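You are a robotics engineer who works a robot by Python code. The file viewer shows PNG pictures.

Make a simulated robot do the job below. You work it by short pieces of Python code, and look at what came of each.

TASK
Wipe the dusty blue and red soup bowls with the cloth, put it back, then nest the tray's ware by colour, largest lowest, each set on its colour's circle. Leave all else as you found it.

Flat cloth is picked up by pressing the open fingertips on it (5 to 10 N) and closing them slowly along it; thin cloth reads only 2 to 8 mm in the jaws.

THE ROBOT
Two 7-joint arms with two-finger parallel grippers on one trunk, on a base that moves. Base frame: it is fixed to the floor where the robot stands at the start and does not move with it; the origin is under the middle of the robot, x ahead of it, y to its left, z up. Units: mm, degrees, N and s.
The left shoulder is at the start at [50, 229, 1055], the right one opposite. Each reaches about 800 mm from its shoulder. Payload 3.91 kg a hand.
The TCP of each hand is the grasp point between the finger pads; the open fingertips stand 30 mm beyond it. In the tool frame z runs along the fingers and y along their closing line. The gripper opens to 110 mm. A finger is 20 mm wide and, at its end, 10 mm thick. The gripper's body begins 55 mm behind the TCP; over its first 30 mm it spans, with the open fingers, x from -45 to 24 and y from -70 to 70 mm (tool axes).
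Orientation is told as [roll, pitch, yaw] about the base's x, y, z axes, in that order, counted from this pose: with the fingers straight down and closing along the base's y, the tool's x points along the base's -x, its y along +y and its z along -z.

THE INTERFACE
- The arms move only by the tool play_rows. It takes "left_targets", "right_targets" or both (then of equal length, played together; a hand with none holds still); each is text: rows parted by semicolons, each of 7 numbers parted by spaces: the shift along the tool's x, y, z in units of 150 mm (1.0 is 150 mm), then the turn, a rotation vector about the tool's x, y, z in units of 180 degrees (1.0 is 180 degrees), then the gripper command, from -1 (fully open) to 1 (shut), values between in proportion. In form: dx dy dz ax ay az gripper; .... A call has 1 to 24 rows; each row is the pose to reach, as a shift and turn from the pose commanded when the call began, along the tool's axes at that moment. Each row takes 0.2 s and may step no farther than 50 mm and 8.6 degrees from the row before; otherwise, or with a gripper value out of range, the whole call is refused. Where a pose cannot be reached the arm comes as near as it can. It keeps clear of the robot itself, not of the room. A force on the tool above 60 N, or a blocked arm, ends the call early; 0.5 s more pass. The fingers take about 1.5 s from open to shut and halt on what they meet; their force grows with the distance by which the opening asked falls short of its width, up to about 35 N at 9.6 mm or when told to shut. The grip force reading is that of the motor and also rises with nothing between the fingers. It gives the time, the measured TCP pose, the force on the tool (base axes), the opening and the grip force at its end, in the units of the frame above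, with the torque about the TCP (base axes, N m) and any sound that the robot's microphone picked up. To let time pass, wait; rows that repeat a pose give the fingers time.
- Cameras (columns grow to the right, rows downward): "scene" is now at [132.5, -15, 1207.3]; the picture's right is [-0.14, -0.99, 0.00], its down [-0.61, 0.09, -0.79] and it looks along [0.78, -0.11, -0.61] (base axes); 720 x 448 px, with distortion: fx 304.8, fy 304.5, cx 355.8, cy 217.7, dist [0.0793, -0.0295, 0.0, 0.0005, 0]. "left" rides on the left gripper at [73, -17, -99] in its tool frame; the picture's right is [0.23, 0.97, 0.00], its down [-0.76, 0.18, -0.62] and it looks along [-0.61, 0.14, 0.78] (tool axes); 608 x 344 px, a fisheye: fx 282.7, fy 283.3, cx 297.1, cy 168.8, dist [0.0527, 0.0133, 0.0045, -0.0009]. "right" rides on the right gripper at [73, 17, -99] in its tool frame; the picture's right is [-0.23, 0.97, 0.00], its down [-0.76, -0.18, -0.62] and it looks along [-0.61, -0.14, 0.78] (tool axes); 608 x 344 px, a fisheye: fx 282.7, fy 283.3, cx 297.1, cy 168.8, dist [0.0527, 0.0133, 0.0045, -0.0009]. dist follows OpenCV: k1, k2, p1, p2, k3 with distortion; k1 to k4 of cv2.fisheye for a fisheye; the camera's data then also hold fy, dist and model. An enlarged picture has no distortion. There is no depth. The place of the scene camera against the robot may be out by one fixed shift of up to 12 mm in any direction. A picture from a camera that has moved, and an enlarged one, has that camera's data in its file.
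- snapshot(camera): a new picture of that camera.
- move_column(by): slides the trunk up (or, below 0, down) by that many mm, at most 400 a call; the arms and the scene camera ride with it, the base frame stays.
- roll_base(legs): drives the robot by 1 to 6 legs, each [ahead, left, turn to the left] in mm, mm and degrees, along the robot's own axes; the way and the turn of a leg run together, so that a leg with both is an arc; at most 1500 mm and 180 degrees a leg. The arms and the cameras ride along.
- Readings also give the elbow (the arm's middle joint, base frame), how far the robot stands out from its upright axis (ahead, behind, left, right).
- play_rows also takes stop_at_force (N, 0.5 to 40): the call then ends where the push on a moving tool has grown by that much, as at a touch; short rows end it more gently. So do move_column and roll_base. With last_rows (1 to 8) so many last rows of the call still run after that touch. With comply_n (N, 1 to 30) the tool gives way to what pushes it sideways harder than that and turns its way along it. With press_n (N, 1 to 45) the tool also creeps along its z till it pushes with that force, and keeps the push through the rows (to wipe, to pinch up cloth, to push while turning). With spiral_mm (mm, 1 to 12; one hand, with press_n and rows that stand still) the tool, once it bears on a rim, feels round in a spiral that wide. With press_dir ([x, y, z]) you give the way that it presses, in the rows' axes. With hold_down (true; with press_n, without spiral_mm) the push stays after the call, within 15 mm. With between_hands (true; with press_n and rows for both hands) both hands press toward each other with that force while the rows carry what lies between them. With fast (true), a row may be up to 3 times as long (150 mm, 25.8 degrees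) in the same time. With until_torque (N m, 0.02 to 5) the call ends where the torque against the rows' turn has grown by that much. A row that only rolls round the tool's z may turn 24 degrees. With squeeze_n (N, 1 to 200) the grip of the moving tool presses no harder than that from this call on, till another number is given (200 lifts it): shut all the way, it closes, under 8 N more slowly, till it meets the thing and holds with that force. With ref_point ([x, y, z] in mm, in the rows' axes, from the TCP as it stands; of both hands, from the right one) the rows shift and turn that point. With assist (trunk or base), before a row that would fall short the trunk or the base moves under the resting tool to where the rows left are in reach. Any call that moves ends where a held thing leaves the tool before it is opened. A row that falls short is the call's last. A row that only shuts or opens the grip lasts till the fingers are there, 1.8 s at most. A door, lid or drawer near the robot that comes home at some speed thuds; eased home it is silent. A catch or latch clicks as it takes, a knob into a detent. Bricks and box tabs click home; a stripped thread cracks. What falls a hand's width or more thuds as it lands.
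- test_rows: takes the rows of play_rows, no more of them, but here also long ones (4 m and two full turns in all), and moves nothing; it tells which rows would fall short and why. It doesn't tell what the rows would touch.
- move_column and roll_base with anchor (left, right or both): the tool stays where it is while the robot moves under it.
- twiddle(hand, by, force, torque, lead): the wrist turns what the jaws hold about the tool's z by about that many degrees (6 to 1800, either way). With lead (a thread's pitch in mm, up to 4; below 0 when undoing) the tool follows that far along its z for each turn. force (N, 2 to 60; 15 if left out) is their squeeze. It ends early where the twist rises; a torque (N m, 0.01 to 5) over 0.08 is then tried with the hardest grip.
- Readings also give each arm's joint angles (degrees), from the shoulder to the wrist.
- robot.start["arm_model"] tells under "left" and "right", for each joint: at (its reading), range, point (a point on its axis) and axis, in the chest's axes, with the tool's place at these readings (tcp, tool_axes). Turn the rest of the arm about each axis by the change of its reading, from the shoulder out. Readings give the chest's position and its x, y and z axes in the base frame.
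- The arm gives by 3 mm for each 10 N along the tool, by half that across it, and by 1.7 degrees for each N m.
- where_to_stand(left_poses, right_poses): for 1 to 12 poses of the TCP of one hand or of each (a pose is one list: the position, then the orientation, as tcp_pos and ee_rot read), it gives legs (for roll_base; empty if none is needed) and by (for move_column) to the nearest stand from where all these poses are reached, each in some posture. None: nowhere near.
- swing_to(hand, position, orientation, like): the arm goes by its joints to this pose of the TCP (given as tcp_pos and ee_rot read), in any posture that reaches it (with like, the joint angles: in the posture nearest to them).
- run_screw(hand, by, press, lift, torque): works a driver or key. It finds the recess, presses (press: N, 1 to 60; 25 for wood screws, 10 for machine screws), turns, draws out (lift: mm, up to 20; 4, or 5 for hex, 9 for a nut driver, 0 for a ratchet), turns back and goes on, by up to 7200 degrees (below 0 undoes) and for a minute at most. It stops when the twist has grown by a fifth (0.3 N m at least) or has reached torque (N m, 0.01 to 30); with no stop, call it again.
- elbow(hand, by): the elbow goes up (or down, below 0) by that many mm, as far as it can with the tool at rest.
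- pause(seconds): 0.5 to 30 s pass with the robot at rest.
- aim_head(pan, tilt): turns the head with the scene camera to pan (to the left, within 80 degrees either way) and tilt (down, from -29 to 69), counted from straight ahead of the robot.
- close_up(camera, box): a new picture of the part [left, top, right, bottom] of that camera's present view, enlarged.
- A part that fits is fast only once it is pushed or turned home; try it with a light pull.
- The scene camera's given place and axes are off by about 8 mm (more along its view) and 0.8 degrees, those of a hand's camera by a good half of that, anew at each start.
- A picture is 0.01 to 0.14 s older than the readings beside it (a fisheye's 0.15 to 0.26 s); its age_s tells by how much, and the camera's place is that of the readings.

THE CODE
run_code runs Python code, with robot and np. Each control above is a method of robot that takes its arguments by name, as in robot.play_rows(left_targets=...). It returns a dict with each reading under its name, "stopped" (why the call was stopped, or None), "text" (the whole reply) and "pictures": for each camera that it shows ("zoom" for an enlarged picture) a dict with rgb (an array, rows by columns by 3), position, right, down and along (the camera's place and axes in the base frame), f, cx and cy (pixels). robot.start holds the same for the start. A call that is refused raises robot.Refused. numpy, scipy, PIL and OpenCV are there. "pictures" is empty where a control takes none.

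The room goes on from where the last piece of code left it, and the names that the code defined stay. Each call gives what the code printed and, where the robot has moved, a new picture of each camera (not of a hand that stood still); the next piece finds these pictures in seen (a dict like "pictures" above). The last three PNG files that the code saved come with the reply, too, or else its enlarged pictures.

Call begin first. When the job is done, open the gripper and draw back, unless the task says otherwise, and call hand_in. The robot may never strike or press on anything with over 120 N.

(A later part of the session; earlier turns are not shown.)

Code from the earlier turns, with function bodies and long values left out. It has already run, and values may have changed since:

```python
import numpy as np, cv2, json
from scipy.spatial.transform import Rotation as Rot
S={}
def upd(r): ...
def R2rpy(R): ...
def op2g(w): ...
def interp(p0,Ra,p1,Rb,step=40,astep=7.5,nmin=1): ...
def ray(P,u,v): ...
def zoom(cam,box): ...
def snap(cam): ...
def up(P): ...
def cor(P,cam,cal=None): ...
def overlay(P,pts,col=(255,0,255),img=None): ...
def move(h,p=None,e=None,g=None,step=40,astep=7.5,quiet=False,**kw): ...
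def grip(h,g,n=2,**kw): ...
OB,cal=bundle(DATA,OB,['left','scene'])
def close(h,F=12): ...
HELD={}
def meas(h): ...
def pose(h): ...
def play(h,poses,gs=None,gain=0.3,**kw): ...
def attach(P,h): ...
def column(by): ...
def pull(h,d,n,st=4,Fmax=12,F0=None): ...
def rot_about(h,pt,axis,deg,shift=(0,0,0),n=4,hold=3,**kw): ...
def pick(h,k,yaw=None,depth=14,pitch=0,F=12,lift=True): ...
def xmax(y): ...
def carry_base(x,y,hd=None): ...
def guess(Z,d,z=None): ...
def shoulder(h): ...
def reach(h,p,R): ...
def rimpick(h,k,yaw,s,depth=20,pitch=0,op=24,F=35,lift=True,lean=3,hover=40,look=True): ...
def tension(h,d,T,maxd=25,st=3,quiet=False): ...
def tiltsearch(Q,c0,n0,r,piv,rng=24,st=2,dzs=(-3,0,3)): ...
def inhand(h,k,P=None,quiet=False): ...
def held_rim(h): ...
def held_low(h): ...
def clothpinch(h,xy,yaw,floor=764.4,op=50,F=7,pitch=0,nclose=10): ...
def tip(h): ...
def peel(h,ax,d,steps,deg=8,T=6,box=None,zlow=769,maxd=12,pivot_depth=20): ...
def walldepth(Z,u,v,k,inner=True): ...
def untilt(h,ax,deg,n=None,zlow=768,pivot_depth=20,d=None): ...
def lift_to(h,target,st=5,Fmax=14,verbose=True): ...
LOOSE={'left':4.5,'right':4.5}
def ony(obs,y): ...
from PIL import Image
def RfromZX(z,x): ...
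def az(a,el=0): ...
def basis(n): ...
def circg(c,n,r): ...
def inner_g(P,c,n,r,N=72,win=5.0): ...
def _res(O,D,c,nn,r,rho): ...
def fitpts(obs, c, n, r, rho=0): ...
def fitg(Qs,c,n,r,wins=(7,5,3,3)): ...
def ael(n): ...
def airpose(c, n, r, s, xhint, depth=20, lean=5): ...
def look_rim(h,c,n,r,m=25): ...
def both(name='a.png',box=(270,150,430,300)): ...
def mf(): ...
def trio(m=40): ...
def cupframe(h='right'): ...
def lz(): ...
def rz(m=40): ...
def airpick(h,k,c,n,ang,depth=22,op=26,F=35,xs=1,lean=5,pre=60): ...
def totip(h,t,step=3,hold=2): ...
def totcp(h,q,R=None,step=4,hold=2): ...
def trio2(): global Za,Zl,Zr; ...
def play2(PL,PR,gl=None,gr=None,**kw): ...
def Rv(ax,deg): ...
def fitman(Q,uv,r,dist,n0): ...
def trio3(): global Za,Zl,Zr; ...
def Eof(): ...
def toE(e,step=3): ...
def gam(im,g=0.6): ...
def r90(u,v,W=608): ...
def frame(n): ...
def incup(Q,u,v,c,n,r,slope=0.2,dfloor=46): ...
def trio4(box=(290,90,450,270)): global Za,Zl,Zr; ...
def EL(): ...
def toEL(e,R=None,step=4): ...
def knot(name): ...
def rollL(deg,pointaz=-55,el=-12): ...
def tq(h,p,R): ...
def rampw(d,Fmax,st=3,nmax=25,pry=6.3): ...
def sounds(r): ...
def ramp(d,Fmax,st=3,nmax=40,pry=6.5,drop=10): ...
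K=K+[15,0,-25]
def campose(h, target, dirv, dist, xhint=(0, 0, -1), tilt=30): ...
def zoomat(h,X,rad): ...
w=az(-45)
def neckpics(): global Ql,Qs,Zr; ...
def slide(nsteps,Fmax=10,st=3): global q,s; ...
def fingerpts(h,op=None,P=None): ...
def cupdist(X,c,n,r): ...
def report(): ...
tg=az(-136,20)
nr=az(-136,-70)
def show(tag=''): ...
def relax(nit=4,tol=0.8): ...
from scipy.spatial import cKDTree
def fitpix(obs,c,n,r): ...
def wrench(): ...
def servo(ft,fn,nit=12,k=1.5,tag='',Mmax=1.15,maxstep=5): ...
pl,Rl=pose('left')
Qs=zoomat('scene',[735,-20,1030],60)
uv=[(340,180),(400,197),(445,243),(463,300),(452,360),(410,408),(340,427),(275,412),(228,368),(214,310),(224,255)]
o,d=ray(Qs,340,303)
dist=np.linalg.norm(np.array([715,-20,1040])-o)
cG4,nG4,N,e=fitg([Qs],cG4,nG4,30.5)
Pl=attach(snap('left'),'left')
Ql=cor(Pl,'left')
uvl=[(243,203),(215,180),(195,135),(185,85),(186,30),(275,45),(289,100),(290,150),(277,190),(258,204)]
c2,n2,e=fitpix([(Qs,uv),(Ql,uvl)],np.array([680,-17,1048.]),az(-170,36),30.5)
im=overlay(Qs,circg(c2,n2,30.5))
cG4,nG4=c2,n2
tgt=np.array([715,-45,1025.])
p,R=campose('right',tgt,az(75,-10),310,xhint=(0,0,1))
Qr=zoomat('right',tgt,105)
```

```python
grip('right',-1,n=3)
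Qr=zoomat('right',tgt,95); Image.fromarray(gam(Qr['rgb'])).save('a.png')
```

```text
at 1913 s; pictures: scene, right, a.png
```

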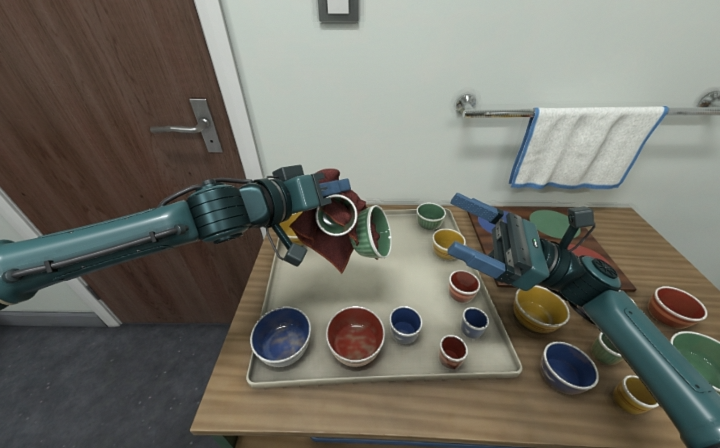

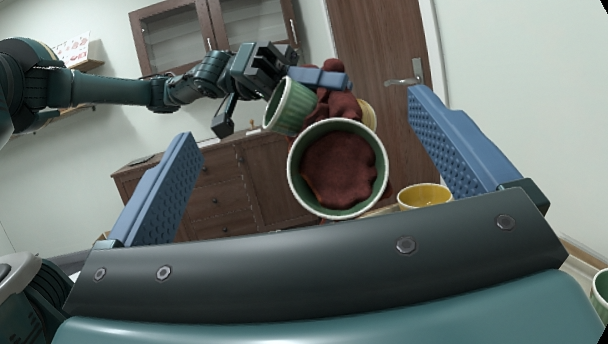

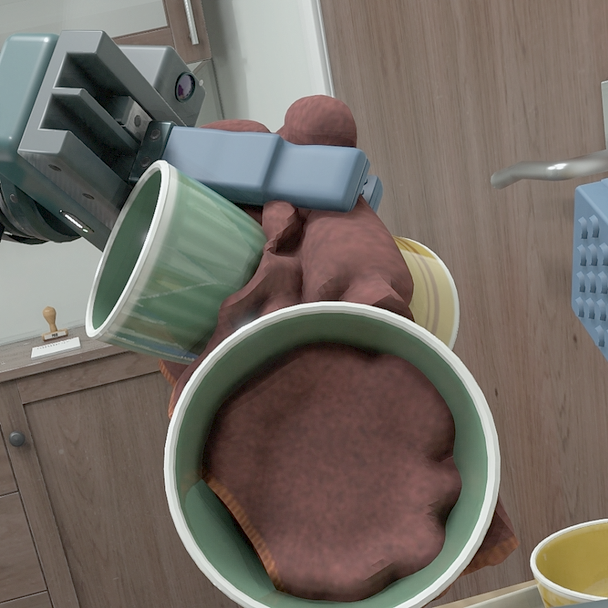

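```python
def boxpts(x,y,z,s=6):
    g=[np.linspace(a,b,max(2,int(abs(b-a)/s)+1)) for a,b in (x,y,z)]; X=np.stack(np.meshgrid(*g,indexing='ij'),-1)
    m=np.zeros(X.shape[:3],bool); m[[0,-1]]=1; m[:,[0,-1]]=1; m[:,:,[0,-1]]=1; return X[m]
def handcloud(h,op,fingers=True):
    sg=-1 if h=='left' else 1; P=[]
    if fingers:
        for s_ in (1,-1): P+=[boxpts((-10,10),(s_*op/2,s_*(op/2+10)),(8,30),4),boxpts((-11,11),(s_*op/2,s_*(op/2+15)),(-55,8),5)]
    P+=[boxpts((-24,24),(-70,70),(-85,-55)),boxpts((-46,-24),(-25,25),(-110,-55)),boxpts((-30,30),(-62,62),(-125,-85))]
    th=np.linspace(0,2*np.pi,40,endpoint=False); P+=[np.array([(47*np.cos(t),47*np.sin(t),z) for t in th for z in np.arange(-300,-124,8)])]
    P+=[np.array([82,sg*19,-110])+boxpts((-21,21),(-21,21),(-21,21))]
    P+=[np.array([82,sg*19,-110])*(1-t)+np.array([40,sg*9,-150])*t+boxpts((-10,10),(-12,12),(-10,10)) for t in (0.4,0.7,1)]
    return np.vstack(P)
def cloud(h,p,R,op,fingers=True): return p+handcloud(h,op,fingers)@R.T
def handgap(PL,PR,opl=7,opr=26): return cKDTree(cloud('left',*PL,opl)).query(cloud('right',*PR,opr))[0].min()
def rimgrip(c,n,r_,ang,xs,depth,lean,skew=0):
    upv,side=frame(n); s=np.cos(np.radians(ang))*upv+np.sin(np.radians(ang))*side
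    xh=xs*(np.cos(np.radians(ang))*side-np.sin(np.radians(ang))*upv)
    t,R=airpose(c,n,r_,s,xh,depth=depth,lean=lean)
    if skew:
        piv=t+R[:,2]*(30-depth/2); Q_=Rv(R[:,1],skew); t=piv+Q_@(t-piv); R=Q_@R
    return t,R
PL=pose('left')
for ang in (150,180,210,240):
    for xs in (1,-1):
        print(ang,xs,[ (sk,round(float(handgap(PL,rimgrip(cG4,nG4,30.5,ang,xs,28,8,sk))))) for sk in (-30,-15,0,15,30)])
Qs=zoomat('scene',[690,-10,1060],130)
Image.fromarray(overlay(Qs,cloud('left',*PL,7)[::3])).save('a.png')
```

```text
150 1 [(-30, 1), (-15, 1), (0, 2), (15, 8), (30, 18)]
150 -1 [(-30, 18), (-15, 8), (0, 2), (15, 1), (30, 1)]
180 1 [(-30, 0), (-15, 1), (0, 3), (15, 14), (30, 24)]
180 -1 [(-30, 24), (-15, 14), (0, 3), (15, 1), (30, 0)]
210 1 [(-30, 0), (-15, 1), (0, 1), (15, 1), (30, 10)]
210 -1 [(-30, 10), (-15, 1), (0, 1), (15, 0), (30, 0)]
240 1 [(-30, 0), (-15, 1), (0, 0), (15, 1), (30, 1)]
240 -1 [(-30, 1), (-15, 1), (0, 0), (15, 1), (30, 0)]
at 1913 s; pictures: a.png
```

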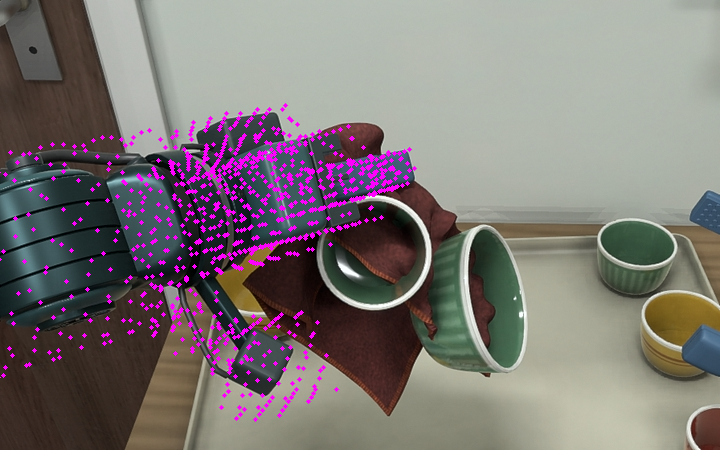

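```python
uvr=[(171,455),(190,385),(240,330),(330,307),(420,333),(475,392),(494,465),(478,545),(440,592),(215,575),(182,520)]
o,d=ray(Qr,332,462); cG2,nG2,N,e=fitpts([(Qr,np.array(uvr,float))],o+d*265,-d,46.5); print(cG2,ael(nG2),N,e)
uvs=[(478,229),(500,245),(517,280),(524,325),(516,362),(500,372),(480,350),(468,305),(467,255)]
cG2,nG2,e=fitpix([(Qr,uvr),(Qs,uvs)],cG2,nG2,46.5); print(cG2,ael(nG2),e)
for xs,sk in ((1,30),(-1,-30)):
    t,R=rimgrip(cG4,nG4,30.5,180,xs,28,8,sk)
    X=cloud('right',t,R,22); dd,_,_=cupdist(X,cG2,nG2,46.5)
    print(xs,t,R2rpy(R),ael(R[:,2]),ael(R[:,0]),'G2 gap %.0f'%dd.min(),'pre gap',handgap(PL,(t-50*R[:,2],R)),tq('right',t-70*R[:,2],R))
```

```text
[703.06 -98.7  989.98] [-90.9  25.6] 11 0.15056536362225847
[703.56 -91.91 987.87] [-102.6   24.3] 1.8469767481016635
1 [ 648.02  -27.56 1037.37] [ 63.97  14.22 -56.75] [ 40.1 -25.2] [123.2  14.2] G2 gap 28 pre gap 31.037049551381397 every row is in reach
-1 [ 648.02  -27.56 1037.37] [-63.97 -14.22 123.25] [ 40.1 -25.2] [-56.8 -14.2] G2 gap 28 pre gap 31.037049551381397 right hand would fall short: row 16, 17, 18, 19, 20 (row 16: joint 5, 7 at its end (1 is at the shoulder); short by 4.0 mm and 2.0 degrees; another posture of the arm reaches the last pose; with assist the robot looks for a place from which the rows are in reach)
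at 1913 s; pictures: scene
```

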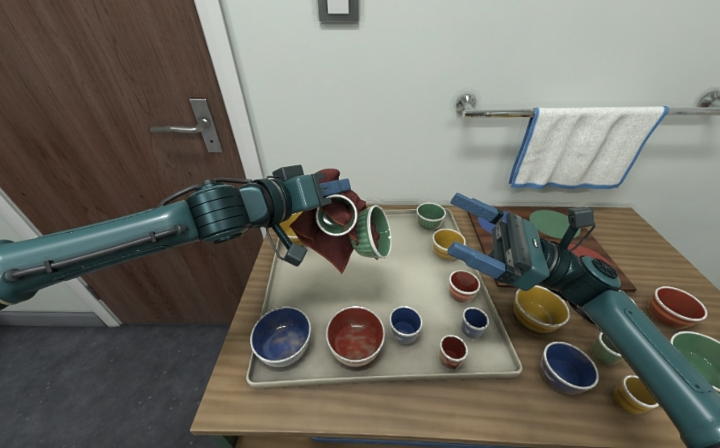

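```python
t,R=rimgrip(cG4,nG4,30.5,180,1,28,8,30)
grip('right',op2g(24),n=2)
p0,Ra=pose('right'); mid=np.array([575,-140,1075.]); pre=t-65*R[:,2]
path=interp(p0,Ra,mid,R,15,6)+interp(mid,R,pre,R,15,6)
gaps=[(round(float(handgap(PL,q))),round(float(cupdist(cloud('right',*q,24),cG2,nG2,46.5)[0].min()))) for q in path[::3]+[path[-1]]]; print(gaps)
assert min(min(g) for g in gaps)>20
move('right',mid,R,step=15,astep=6,quiet=True); r=move('right',pre,R,step=15); print(S['right_joint angles'])
upd(robot.pause(seconds=0.5))
Q=look_rim('right',cG4,nG4,30.5,m=35); c1,n1,N,e=fitg([Q],cG4,nG4,30.5); print(cG4,ael(nG4),c1,ael(n1),N,e)
Image.fromarray(gam(np.ascontiguousarray(np.rot90(overlay(Q,circg(c1,n1,30.5)),1)))).save('a.png')
```

```text
[(164, 116), (150, 102), (137, 92), (121, 83), (107, 74), (87, 62), (51, 51), (34, 51)]
right p=[602.2, -65.7, 1066.7] rot=[64.1, 14.1, -56.7] F=[0.2, -1.0, -0.2] open=24.0 gf=0.1
[33.3, 28.9, -47.4, 132.1, 21.2, -66.1, 135.6]
[ 665.22  -17.53 1061.42] [-173.5   37.4] [ 662.75  -19.95 1058.69] [-173.    36.1] 66 0.025022912325526336
at 1920 s; pictures: scene, right, a.png
```

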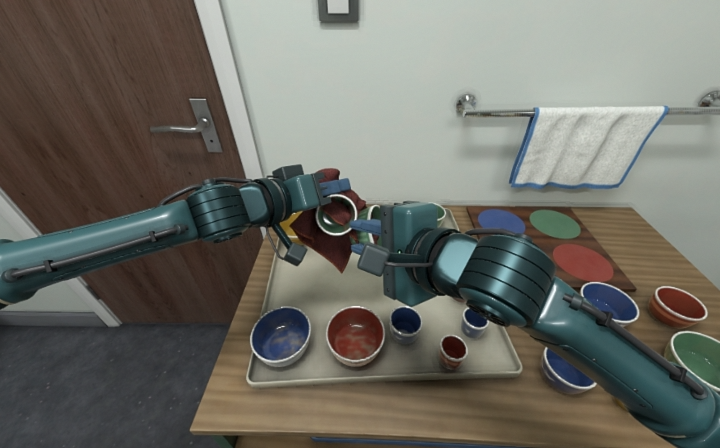

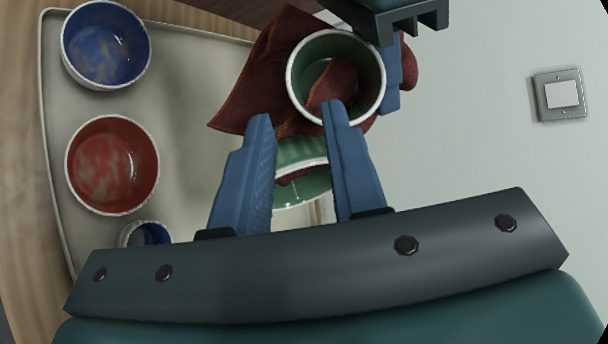

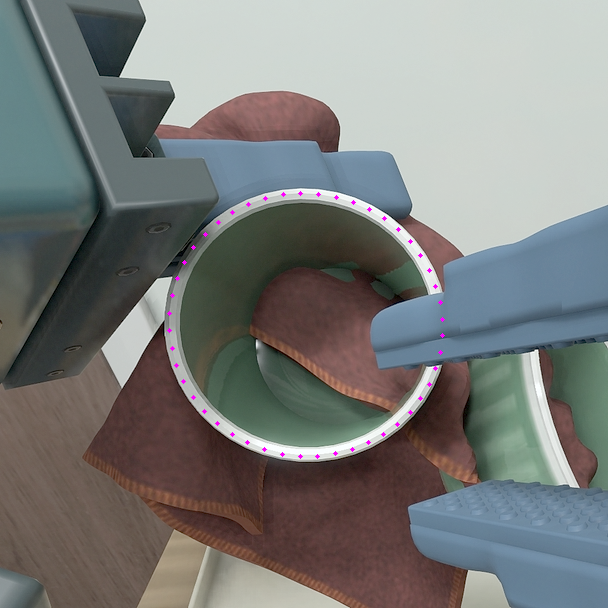

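```python
cG4,nG4=c1,n1
t,R=rimgrip(cG4,nG4,30.5,183,1,30,8,27); print('gap',handgap(PL,(t,R)))
move('right',t-40*R[:,2],R,step=8,quiet=True)
Q=look_rim('right',cG4,nG4,30.5,m=35); c1,n1,N,e=fitg([Q],cG4,nG4,30.5); print(c1,ael(n1),N,e); assert N>30 and e<0.15 and np.linalg.norm(c1-cG4)<4
cG4,nG4=c1,n1; t,R=rimgrip(cG4,nG4,30.5,183,1,30,8,27)
r=totcp('right',t,R,step=4); print(mf())
Q=look_rim('right',cG4,nG4,30.5,m=35); Image.fromarray(gam(np.ascontiguousarray(np.rot90(Q['rgb'],1)))).save('b.png')
close('right',35); print(S['right_opening'],mf())
Q=look_rim('right',cG4,nG4,30.5,m=35); c1,n1,N,e=fitg([Q],cG4,nG4,30.5); print(c1,ael(n1),N,e)
Image.fromarray(gam(np.ascontiguousarray(np.rot90(overlay(Q,circg(c1,n1,30.5)),1)))).save('a.png')
```

```text
gap 25.09114829298464
[ 663.37  -20.95 1058.79] [-174.    35.5] 64 0.018687354491668806
(array([-0.05, -0.18, -3.44]), array([-0.16,  0.06, -0.04]))
right p=[646.9, -27.6, 1035.0] rot=[66.7, 14.4, -61.2] F=[-0.3, 0.4, 2.4] open=6.5 gf=35.0
6.5 (array([-0.13, -0.4 , -6.  ]), array([-0.37,  0.3 ,  2.61]))
[ 664.48  -21.15 1055.52] [-170.2   34. ] 62 0.032966810295110616
at 1927 s; pictures: scene, right, b.png, a.png
```

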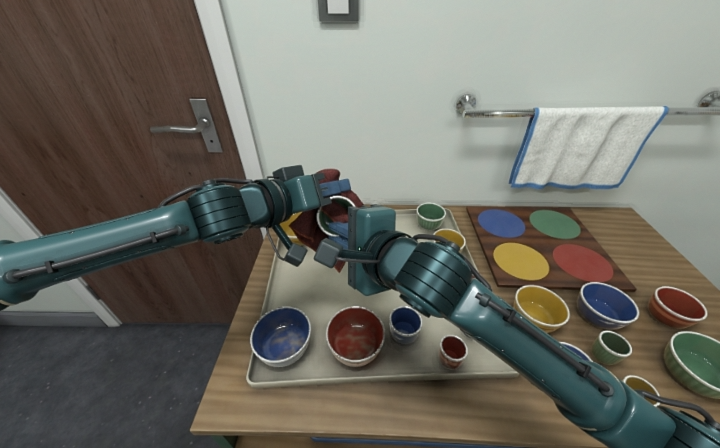

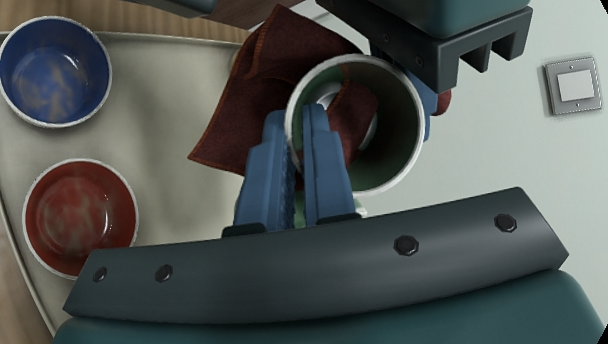

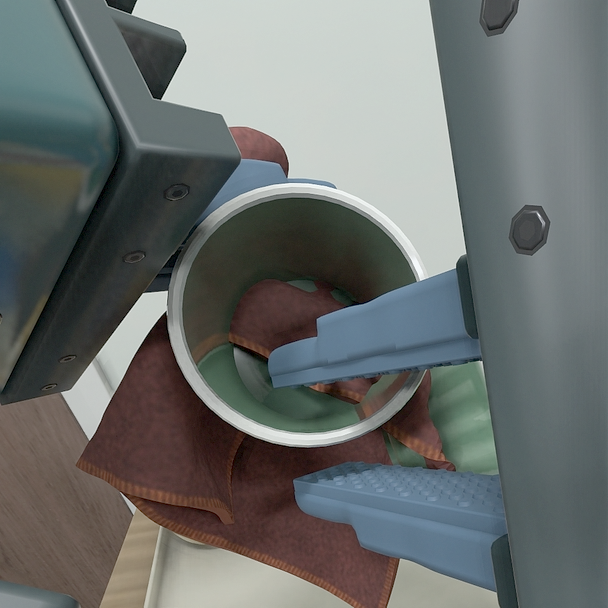

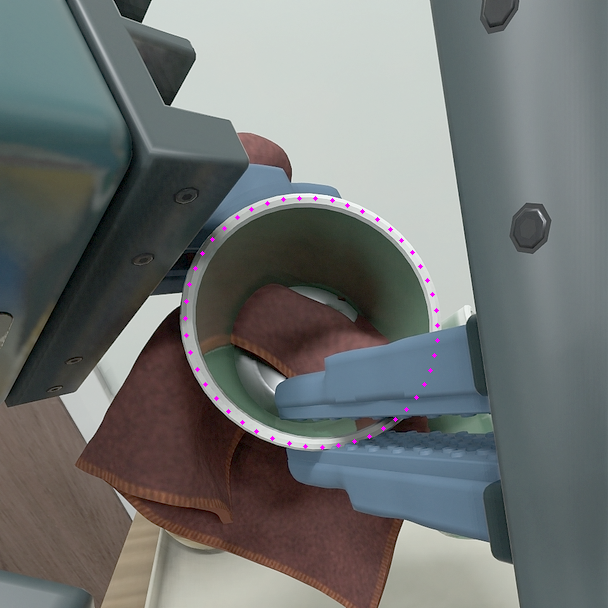

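```python
p,R=pose('right'); HELD['right']={'k':'G4','c':R.T@(c1-p),'n':R.T@n1,'p':p,'R':R}; LOOSE['left']=LOOSE['right']=60
def incupc(X):
    c,n=cupframe(); upv,side=frame(n); v=np.array(X)-c
    return np.round([-v@n,np.hypot(v@upv,v@side),np.degrees(np.arctan2(v@side,v@upv))],1)
pl,Rl=pose('left'); print('clamp',incupc(pl+Rl@[10,0,0]),incupc(pl+Rl@[10,0,15]),report())
piv=pl+Rl@[14,0,0]
for a_ in (0,10,20,30,40,50,60):
    Q_=Rv([0,0,1],a_); PR=(piv+Q_@(p-piv),Q_@R); c_=piv+Q_@(c1-piv); n_=Q_@n1
    g=[]
    for s_ in (0,20,40,60):
        upv,side=frame(n_); PL_=(pl+s_*(n_+0.25*upv),Rl); g.append((round(float(handgap(PL_,PR,7,7))),round(float(cupdist(cloud('left',*PL_,7),c_,n_,30.5)[0].min()))))
    print(a_,g,round(reach('right',*PR)))
print(tq('right',*PR))
```

```text
clamp [46.4 36.7  0.1] [55.5 40.  17.3] clear 8.9 (dep 59 rad 32.3) clear 5.5 (dep 21 rad 34.6) clamp dep 53.5 rad 53.1
0 [(26, 4), (11, 9), (14, 13), (3, 16)] 345
10 [(35, 9), (24, 10), (25, 13), (23, 17)] 351
20 [(46, 9), (37, 10), (37, 13), (41, 17)] 369
30 [(47, 9), (49, 10), (48, 13), (39, 17)] 396
40 [(45, 7), (47, 9), (51, 12), (35, 16)] 430
50 [(44, 6), (44, 7), (48, 10), (31, 16)] 469
60 [(40, 4), (40, 6), (44, 9), (28, 14)] 510
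every row is in reach
at 1927 s; pictures: scene
```

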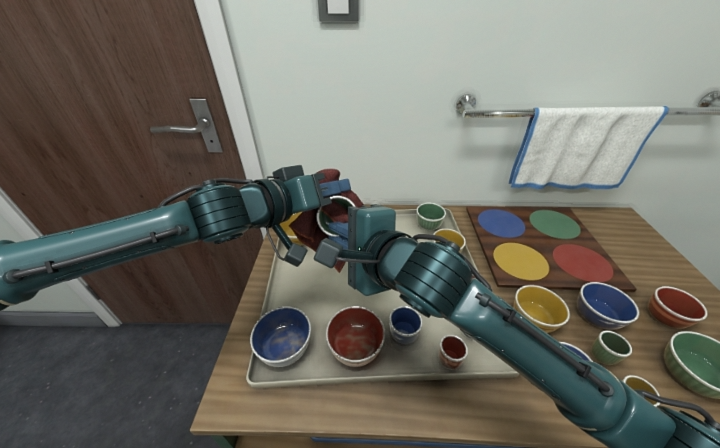

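```python
def turn(h,piv,axis,deg,n=None,shift=(0,0,0)):
    p,R=pose(h); n=n or int(abs(deg)/2.5)+1; piv=np.array(piv,float); ps=[]
    for i in range(1,n+1):
        Q_=Rv(np.array(axis,float),deg*i/n); ps.append((piv+Q_@(p-piv)+np.array(shift)*i/n,Q_@R))
    ps+=[ps[-1]]*2
    while ps:
        r=play(h,ps[:24],gain=0); ps=ps[24:]
        if r['stopped']: print('STOP',r['stopped']); break
    return r
def wallaxes(ang):
    global tg,nr,w,K
    c,n=cupframe(); upv,side=frame(n); s=np.cos(np.radians(ang))*upv+np.sin(np.radians(ang))*side
    tg=n+0.19*s; tg/=np.linalg.norm(tg); nr=s-0.19*n; nr/=np.linalg.norm(nr); w=np.cross(tg,nr); K=c-52*n+(OB[HELD['right']['k']][3]-7.5)*s
def show(tag=''):
    f,M,R=wrench(); pl,Rl=meas('left'); pr,Rr=meas('right'); H=HELD['right']; c=pr+Rr@H['c']; n=Rr@H['n']
    gp=cupdist(cloud('left',pl,Rl,S['left_opening']),c,n,OB[H['k']][3])[0].min()
    X=pl+Rl@CLP; dd,dep,rad=cupdist(np.array([X]),c,n,OB[H['k']][3])
    print(tag,'ft %.1f fn %.1f fw %.1f'%(f@tg,f@nr,f@w),'pry %.2f piv %.2f spin %.2f'%(M@R[:,0],M@R[:,1],M@R[:,2]),'op',S['left_opening'],S['right_opening'],'cupgap %.1f handgap %.0f clamp dep %.1f rad %.1f'%(gp,handgap((pl,Rl),(pr,Rr),7,7),dep[0],rad[0])); return f,M
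CLP=np.array([10,0,3.])
turn('right',piv,[0,0,1],12); wallaxes(5); show()
turn('right',piv,[0,0,1],13); wallaxes(5); show()
def cuppics(m=30,rot=1):
    global Qr,Qs,Ql
    c,n=cupframe(); r_=OB[HELD['right']['k']][3]
    Qr=look_rim('right',c,n,r_,m=m); Image.fromarray(gam(np.ascontiguousarray(np.rot90(Qr['rgb'],rot)))).save('b.png')
    Qs=zoomat('scene',c-30*n,85); Image.fromarray(gam(Qs['rgb'])).save('a.png')
    Ql=attach(zoom('left',[170,0,430,240]),'left'); Image.fromarray(gam(up(Ql))).save('c.png')
cuppics()
```

```text
ft 3.8 fn 1.9 fw 0.8 pry -0.17 piv 0.02 spin -0.06 op 7.1 6.4 cupgap 6.6 handgap 39 clamp dep 52.5 rad 35.0
 ft 4.4 fn 0.8 fw 0.4 pry -0.18 piv -0.04 spin -0.02 op 7.1 6.4 cupgap 7.9 handgap 46 clamp dep 52.9 rad 34.8
at 1933 s; pictures: scene, right, b.png, a.png, c.png
```

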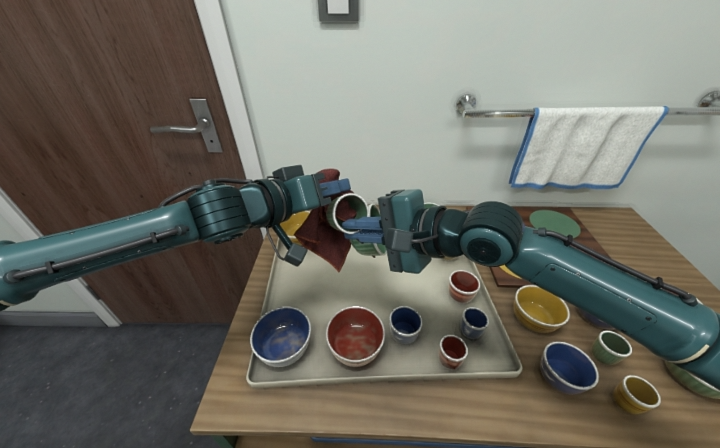

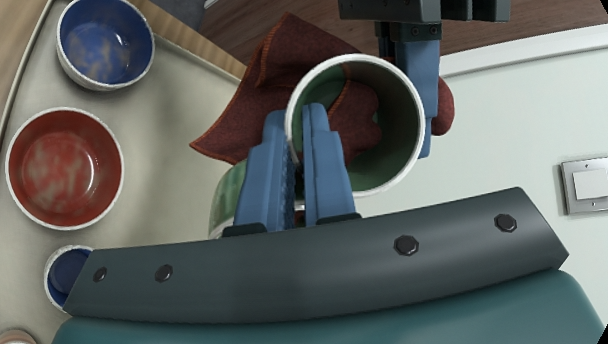

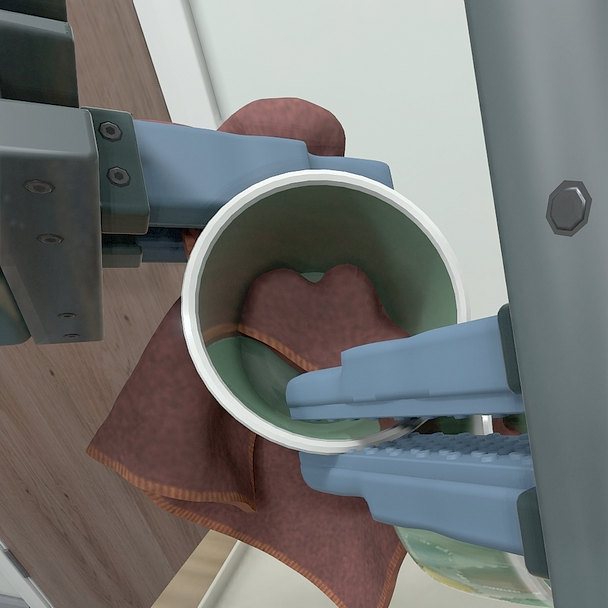

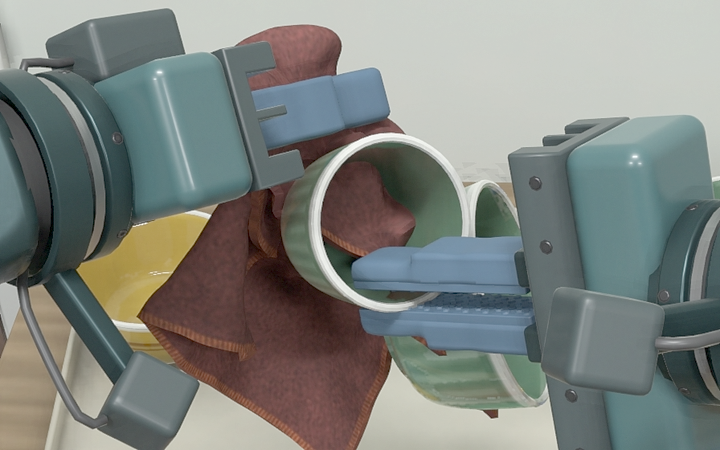

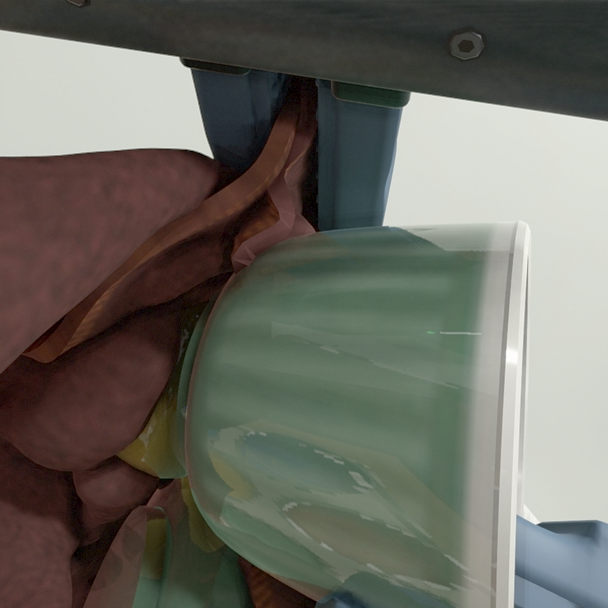

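```python
def servo(ft,fn,nit=12,k=1.2,tag='',Mmax=1.1,maxstep=4,opmax=8.2,fw=0,tol=1.5):
    for i in range(nit):
        f,M=show(tag); e=ft*tg+fn*nr+fw*w-f
        if np.linalg.norm(e)<tol: return True
        if np.linalg.norm(M)>Mmax or S['right_opening']>opmax or S['left_opening']<4.5: print('limit'); return False
        dl=e*k; dl*=min(1,maxstep/np.linalg.norm(dl)); p,R=pose('left'); r=play('left',[(p+dl,R)]*2,gain=0)
        if r['stopped']: print(r['stopped']); return False
    return True
ok=servo(5,7,nit=5,tag='a') and servo(8,9,nit=6,tag='b')
cuppics()
```

```text
a ft 4.3 fn 0.9 fw 0.4 pry -0.18 piv -0.05 spin -0.07 op 7.1 6.4 cupgap 7.8 handgap 46 clamp dep 52.8 rad 34.7
a ft 3.0 fn 4.7 fw 0.5 pry -0.19 piv -0.02 spin -0.09 op 7.1 6.4 cupgap 9.5 handgap 47 clamp dep 53.5 rad 35.9
a ft 4.2 fn 7.6 fw 0.2 pry -0.32 piv -0.02 spin -0.06 op 7.1 6.4 cupgap 10.3 handgap 48 clamp dep 52.0 rad 36.9
b ft 4.2 fn 7.1 fw 0.1 pry -0.39 piv -0.05 spin -0.08 op 7.1 6.4 cupgap 10.5 handgap 48 clamp dep 52.0 rad 37.1
b ft 6.8 fn 7.1 fw -0.5 pry -0.49 piv -0.07 spin -0.09 op 7.2 6.5 cupgap 11.2 handgap 49 clamp dep 49.7 rad 38.1
b ft 6.9 fn 9.1 fw -0.4 pry -0.48 piv -0.06 spin -0.06 op 7.2 6.7 cupgap 12.8 handgap 51 clamp dep 49.7 rad 39.7
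at 1943 s; pictures: scene, right, left, b.png, a.png, c.png
```

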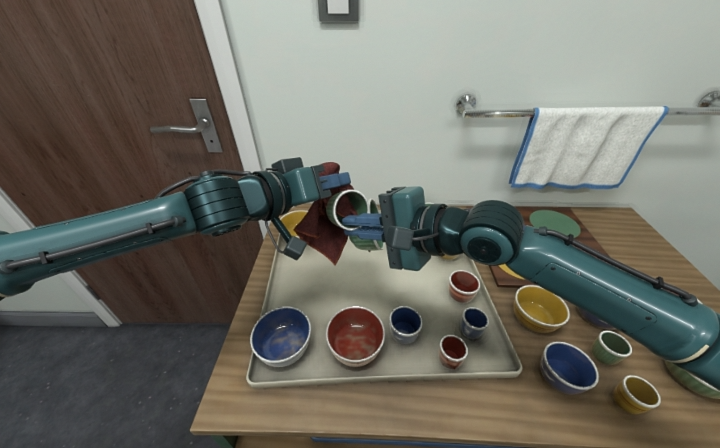

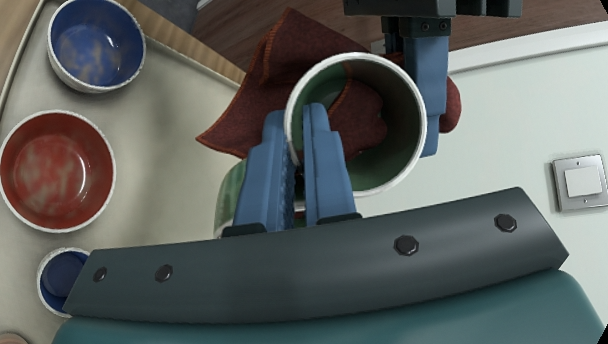

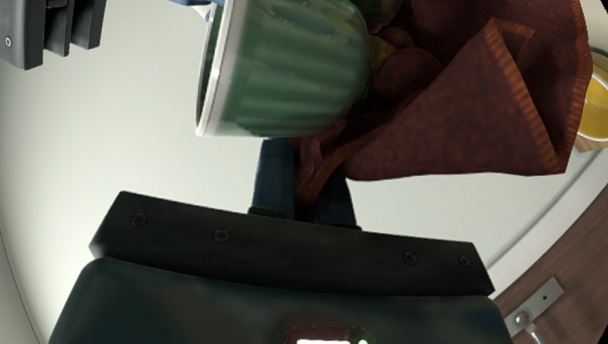

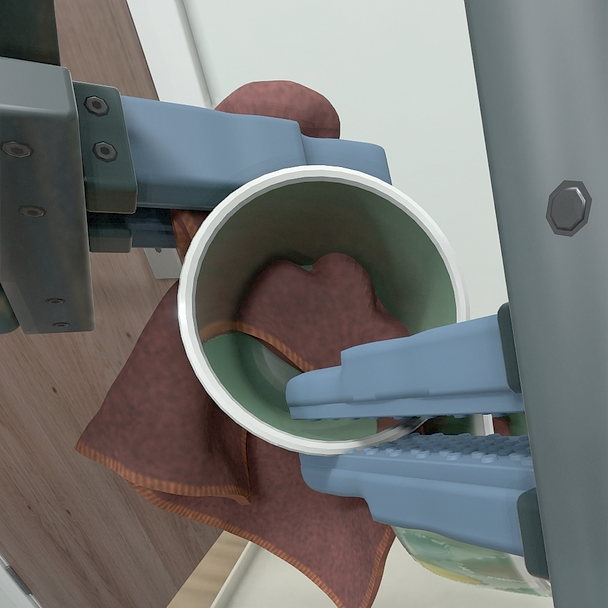

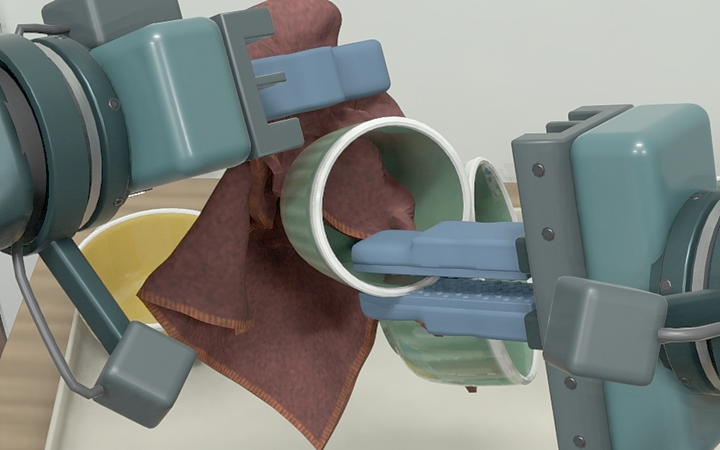

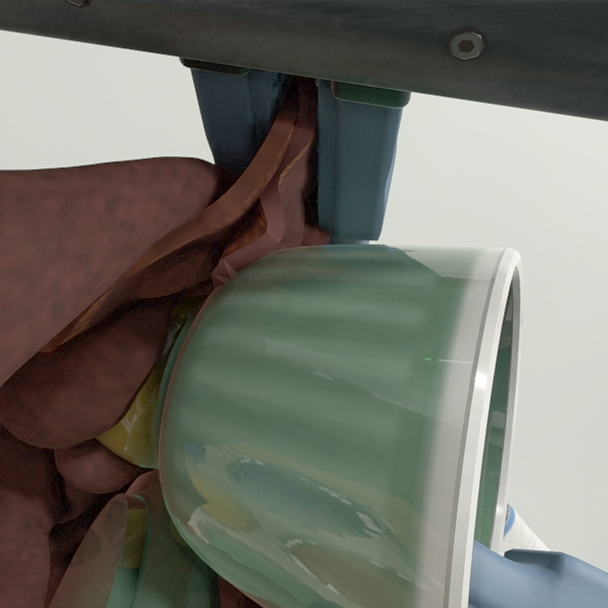

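```python
def refit(h='right',m=30):
    c,n=cupframe(h); r_=OB[HELD[h]['k']][3]; Q=look_rim(h,c,n,r_,m=m); c1,n1,N,e=fitg([Q],c,n,r_)
    p,R=pose(h); ang=np.degrees(np.arccos(np.clip(n1@n,-1,1))); print('refit shift %.1f tilt %.1f'%(np.linalg.norm(c1-c),ang),N,'%.2f'%e)
    if N>25 and e<0.15 and np.linalg.norm(c1-c)<15: HELD[h].update(c=R.T@(c1-p),n=R.T@n1,p=p,R=R)
refit(); wallaxes(5)
ok=servo(7,13,nit=6,tag='a') and servo(10,14,nit=6,tag='b')
refit(); cuppics()
```

```text
refit shift 3.1 tilt 4.1 61 0.07
a ft 6.5 fn 9.4 fw -0.9 pry -0.48 piv -0.05 spin -0.06 op 7.2 6.7 cupgap 13.0 handgap 51 clamp dep 52.7 rad 39.5
a ft 5.9 fn 12.0 fw 0.0 pry -0.52 piv -0.08 spin -0.10 op 7.2 6.8 cupgap 12.7 handgap 51 clamp dep 51.3 rad 39.3
a ft 5.7 fn 11.7 fw -0.7 pry -0.50 piv -0.07 spin -0.13 op 6.9 7.2 cupgap 13.6 handgap 52 clamp dep 50.4 rad 40.2
a ft 6.2 fn 12.1 fw -0.2 pry -0.52 piv -0.05 spin -0.14 op 6.9 7.2 cupgap 15.5 handgap 52 clamp dep 48.9 rad 42.3
b ft 6.1 fn 11.8 fw -0.1 pry -0.50 piv -0.03 spin -0.13 op 6.9 7.2 cupgap 15.8 handgap 52 clamp dep 48.9 rad 42.6
b ft 7.4 fn 12.5 fw -0.4 pry -0.54 piv -0.03 spin -0.17 op 6.8 7.0 cupgap 16.2 handgap 53 clamp dep 48.9 rad 43.0
b ft 8.8 fn 10.6 fw 0.6 pry -0.55 piv 0.03 spin -0.20 op 6.8 7.6 cupgap 20.3 handgap 52 clamp dep 48.3 rad 47.4
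b ft 7.8 fn 12.4 fw -0.2 pry -0.54 piv -0.01 spin -0.16 op 6.8 7.9 cupgap 23.3 handgap 55 clamp dep 47.5 rad 50.4
b ft 8.5 fn 12.6 fw -0.3 pry -0.58 piv -0.01 spin -0.20 op 6.8 8.1 cupgap 23.9 handgap 53 clamp dep 46.0 rad 51.3
b ft 8.7 fn 13.0 fw 0.2 pry -0.56 piv -0.02 spin -0.16 op 6.8 8.3 cupgap 25.2 handgap 53 clamp dep 45.5 rad 52.7
limit
refit shift 3.5 tilt 6.1 61 0.06
at 1960 s; pictures: scene, left, b.png, a.png, c.png
```

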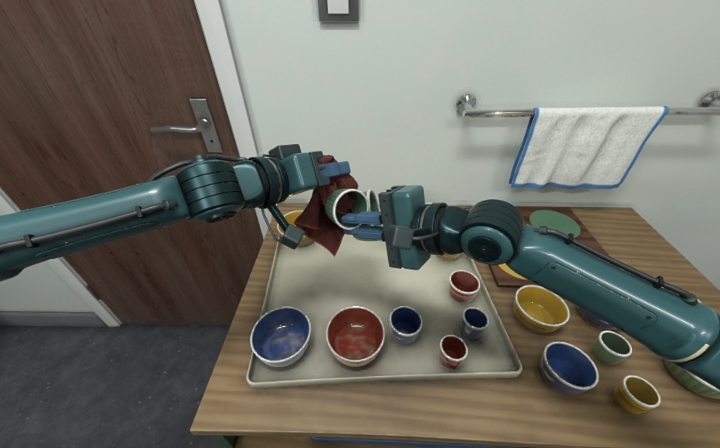

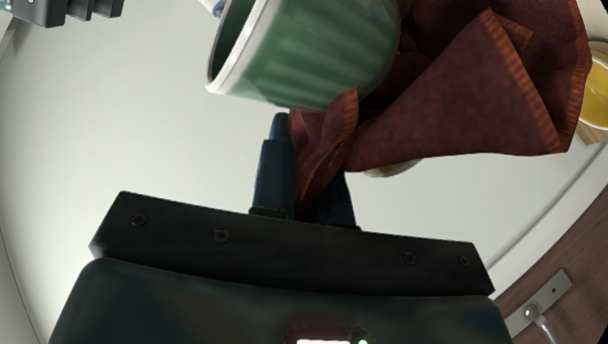

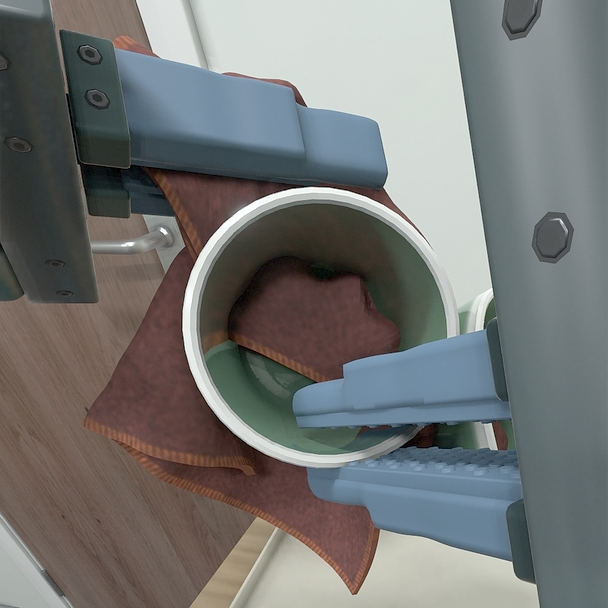

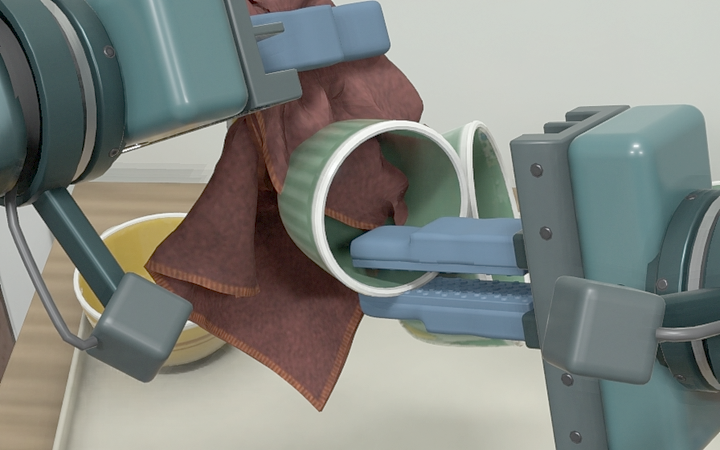

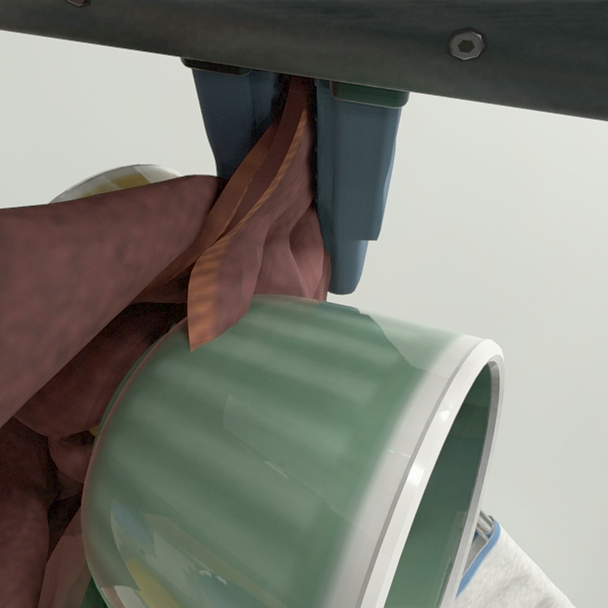

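```python
print('tip',incupc(tip('right')))
wallaxes(5); servo(1.0,0.5,nit=8,k=1.2,maxstep=8,opmax=10,tag='relax')
refit(); c,n=cupframe(); print(c,ael(n),'tip',incupc(tip('right')))
PL=pose('left'); p,R=pose('right')
for sk in (0,8,15):
    t,Rn=rimgrip(c,n,30.5,190,1,38,9,sk); print(sk,t-p,np.degrees(Rot.from_matrix(R.T@Rn).as_rotvec()),handgap(PL,(t,Rn),7,14))
cuppics()
```

```text
tip [  27.8   27.3 -169. ]
relax ft 6.7 fn 13.8 fw 0.6 pry -0.56 piv 0.02 spin -0.20 op 6.8 8.4 cupgap 19.8 handgap 53 clamp dep 53.6 rad 48.2
relax ft 6.4 fn 8.1 fw 0.9 pry -0.39 piv 0.01 spin -0.16 op 6.8 8.3 cupgap 20.4 handgap 50 clamp dep 51.6 rad 48.8
relax ft 6.4 fn 3.1 fw 1.4 pry -0.35 piv 0.07 spin -0.15 op 6.8 7.4 cupgap 18.9 handgap 51 clamp dep 54.6 rad 46.1
relax ft 3.6 fn 3.0 fw 1.2 pry -0.20 piv -0.01 spin -0.14 op 6.8 6.8 cupgap 15.7 handgap 51 clamp dep 58.4 rad 42.6
relax ft 3.5 fn 1.4 fw 0.2 pry -0.16 piv -0.04 spin -0.08 op 6.8 6.1 cupgap 13.1 handgap 53 clamp dep 61.5 rad 38.9
relax ft 1.5 fn 2.4 fw -0.2 pry -0.13 piv -0.01 spin -0.05 op 6.7 5.9 cupgap 13.1 handgap 54 clamp dep 63.2 rad 38.9
relax ft 1.8 fn -0.7 fw 0.5 pry -0.05 piv 0.00 spin -0.02 op 6.7 5.9 cupgap 13.9 handgap 54 clamp dep 62.5 rad 39.6
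relax ft 0.6 fn 0.7 fw 0.1 pry -0.03 piv 0.05 spin -0.06 op 6.7 5.9 cupgap 13.4 handgap 54 clamp dep 62.8 rad 39.3
refit shift 5.4 tilt 9.5 61 0.08
[ 672.79  -44.57 1056.44] [-138.4   35.7] tip [  27.4   23.8 -162.3]
0 [ 0.92  9.52 -5.05] [ -0.12 -18.67   2.  ] 28.76327148864422
8 [ 1.87  8.35 -5.31] [ -0.26 -10.67   1.99] 36.00442664298166
15 [ 2.82  7.45 -5.62] [-0.38 -3.67  1.96] 42.5659327123569
at 1973 s; pictures: scene, right, left, b.png, a.png, c.png
```

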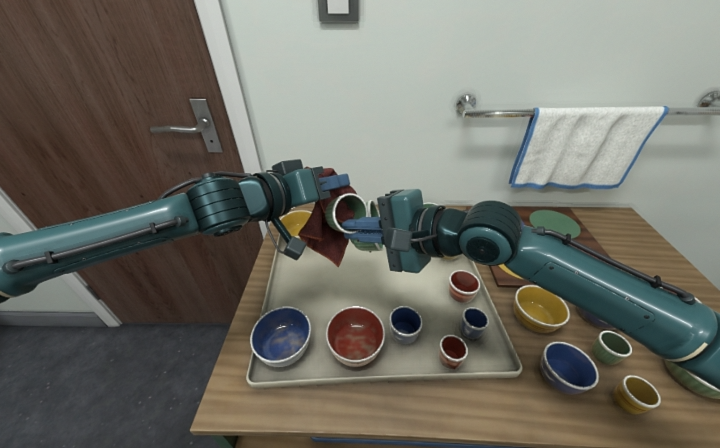

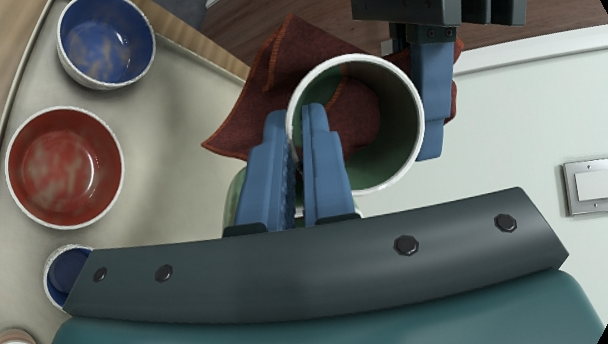

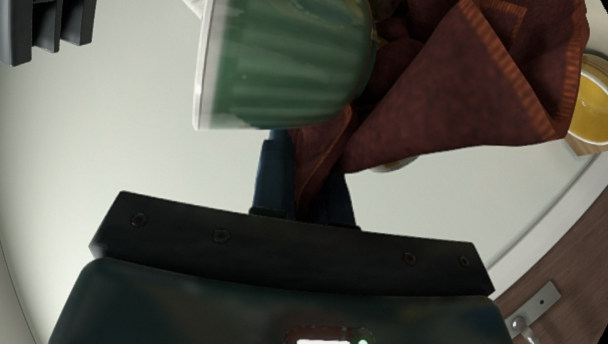

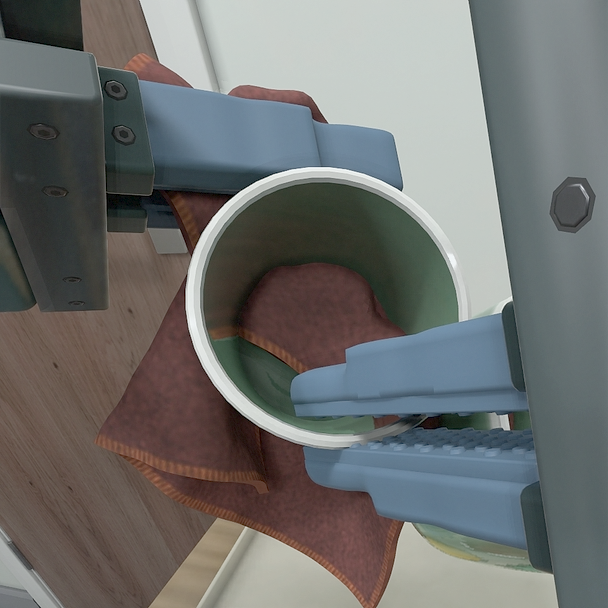

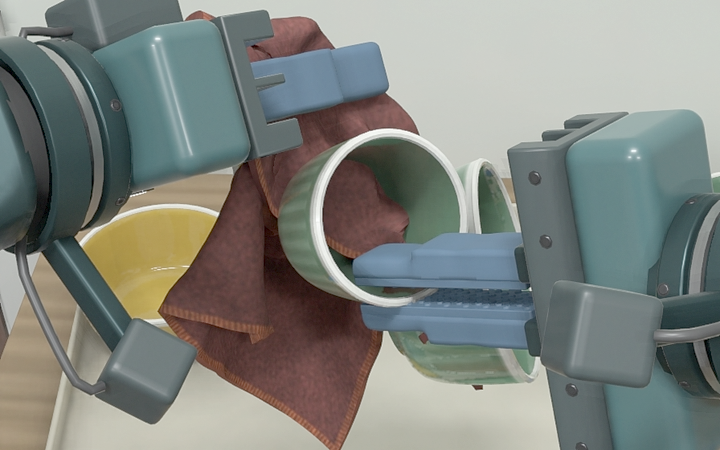

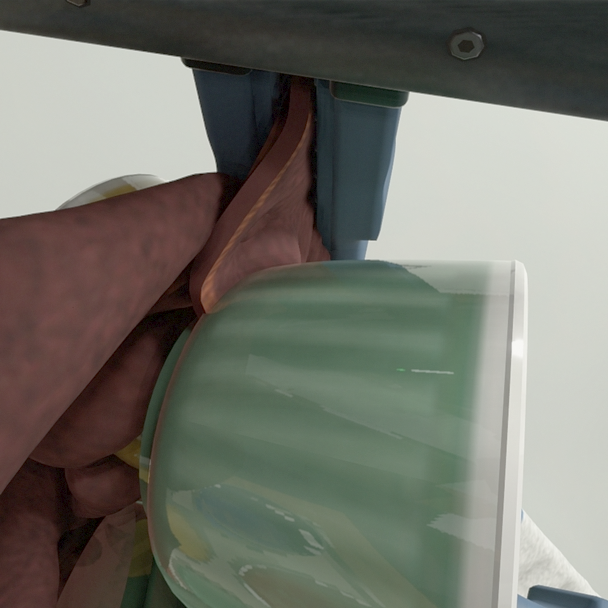

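```python
grip('right',op2g(14),n=3); upd(robot.pause(seconds=1.0))
Q=look_rim('right',c,n,30.5,m=30); c1,n1,N,e=fitg([Q],c,n,30.5); print(c1,ael(n1),N,e); assert N>30 and e<0.15
t,Rn=rimgrip(c1,n1,30.5,192,1,38,9,4); g=handgap(PL,(t,Rn),7,14); print('gap',g); assert g>14
totcp('right',t,Rn,step=2.5); print(mf())
Q=look_rim('right',c1,n1,30.5,m=30); c2,n2,N,e=fitg([Q],c1,n1,30.5); print(c2,ael(n2),N,e)
HELD['right'].update(c=Rn.T@(c2-t),n=Rn.T@n2); print('tip',incupc(tip('right')))
cuppics()
```

```text
[ 670.46  -41.85 1053.18] [-141.8   29.4] 63 0.07013025743830292
gap 33.78196304168178
(array([ 0.14, -0.04, -2.99]), array([-0.34, -0.19, -0.4 ]))
[ 659.89  -38.27 1057.27] [-141.5   51. ] 32 0.1838670900928705
tip [ 50.5   6.7 151.5]
at 1979 s; pictures: scene, right, b.png, a.png, c.png
```

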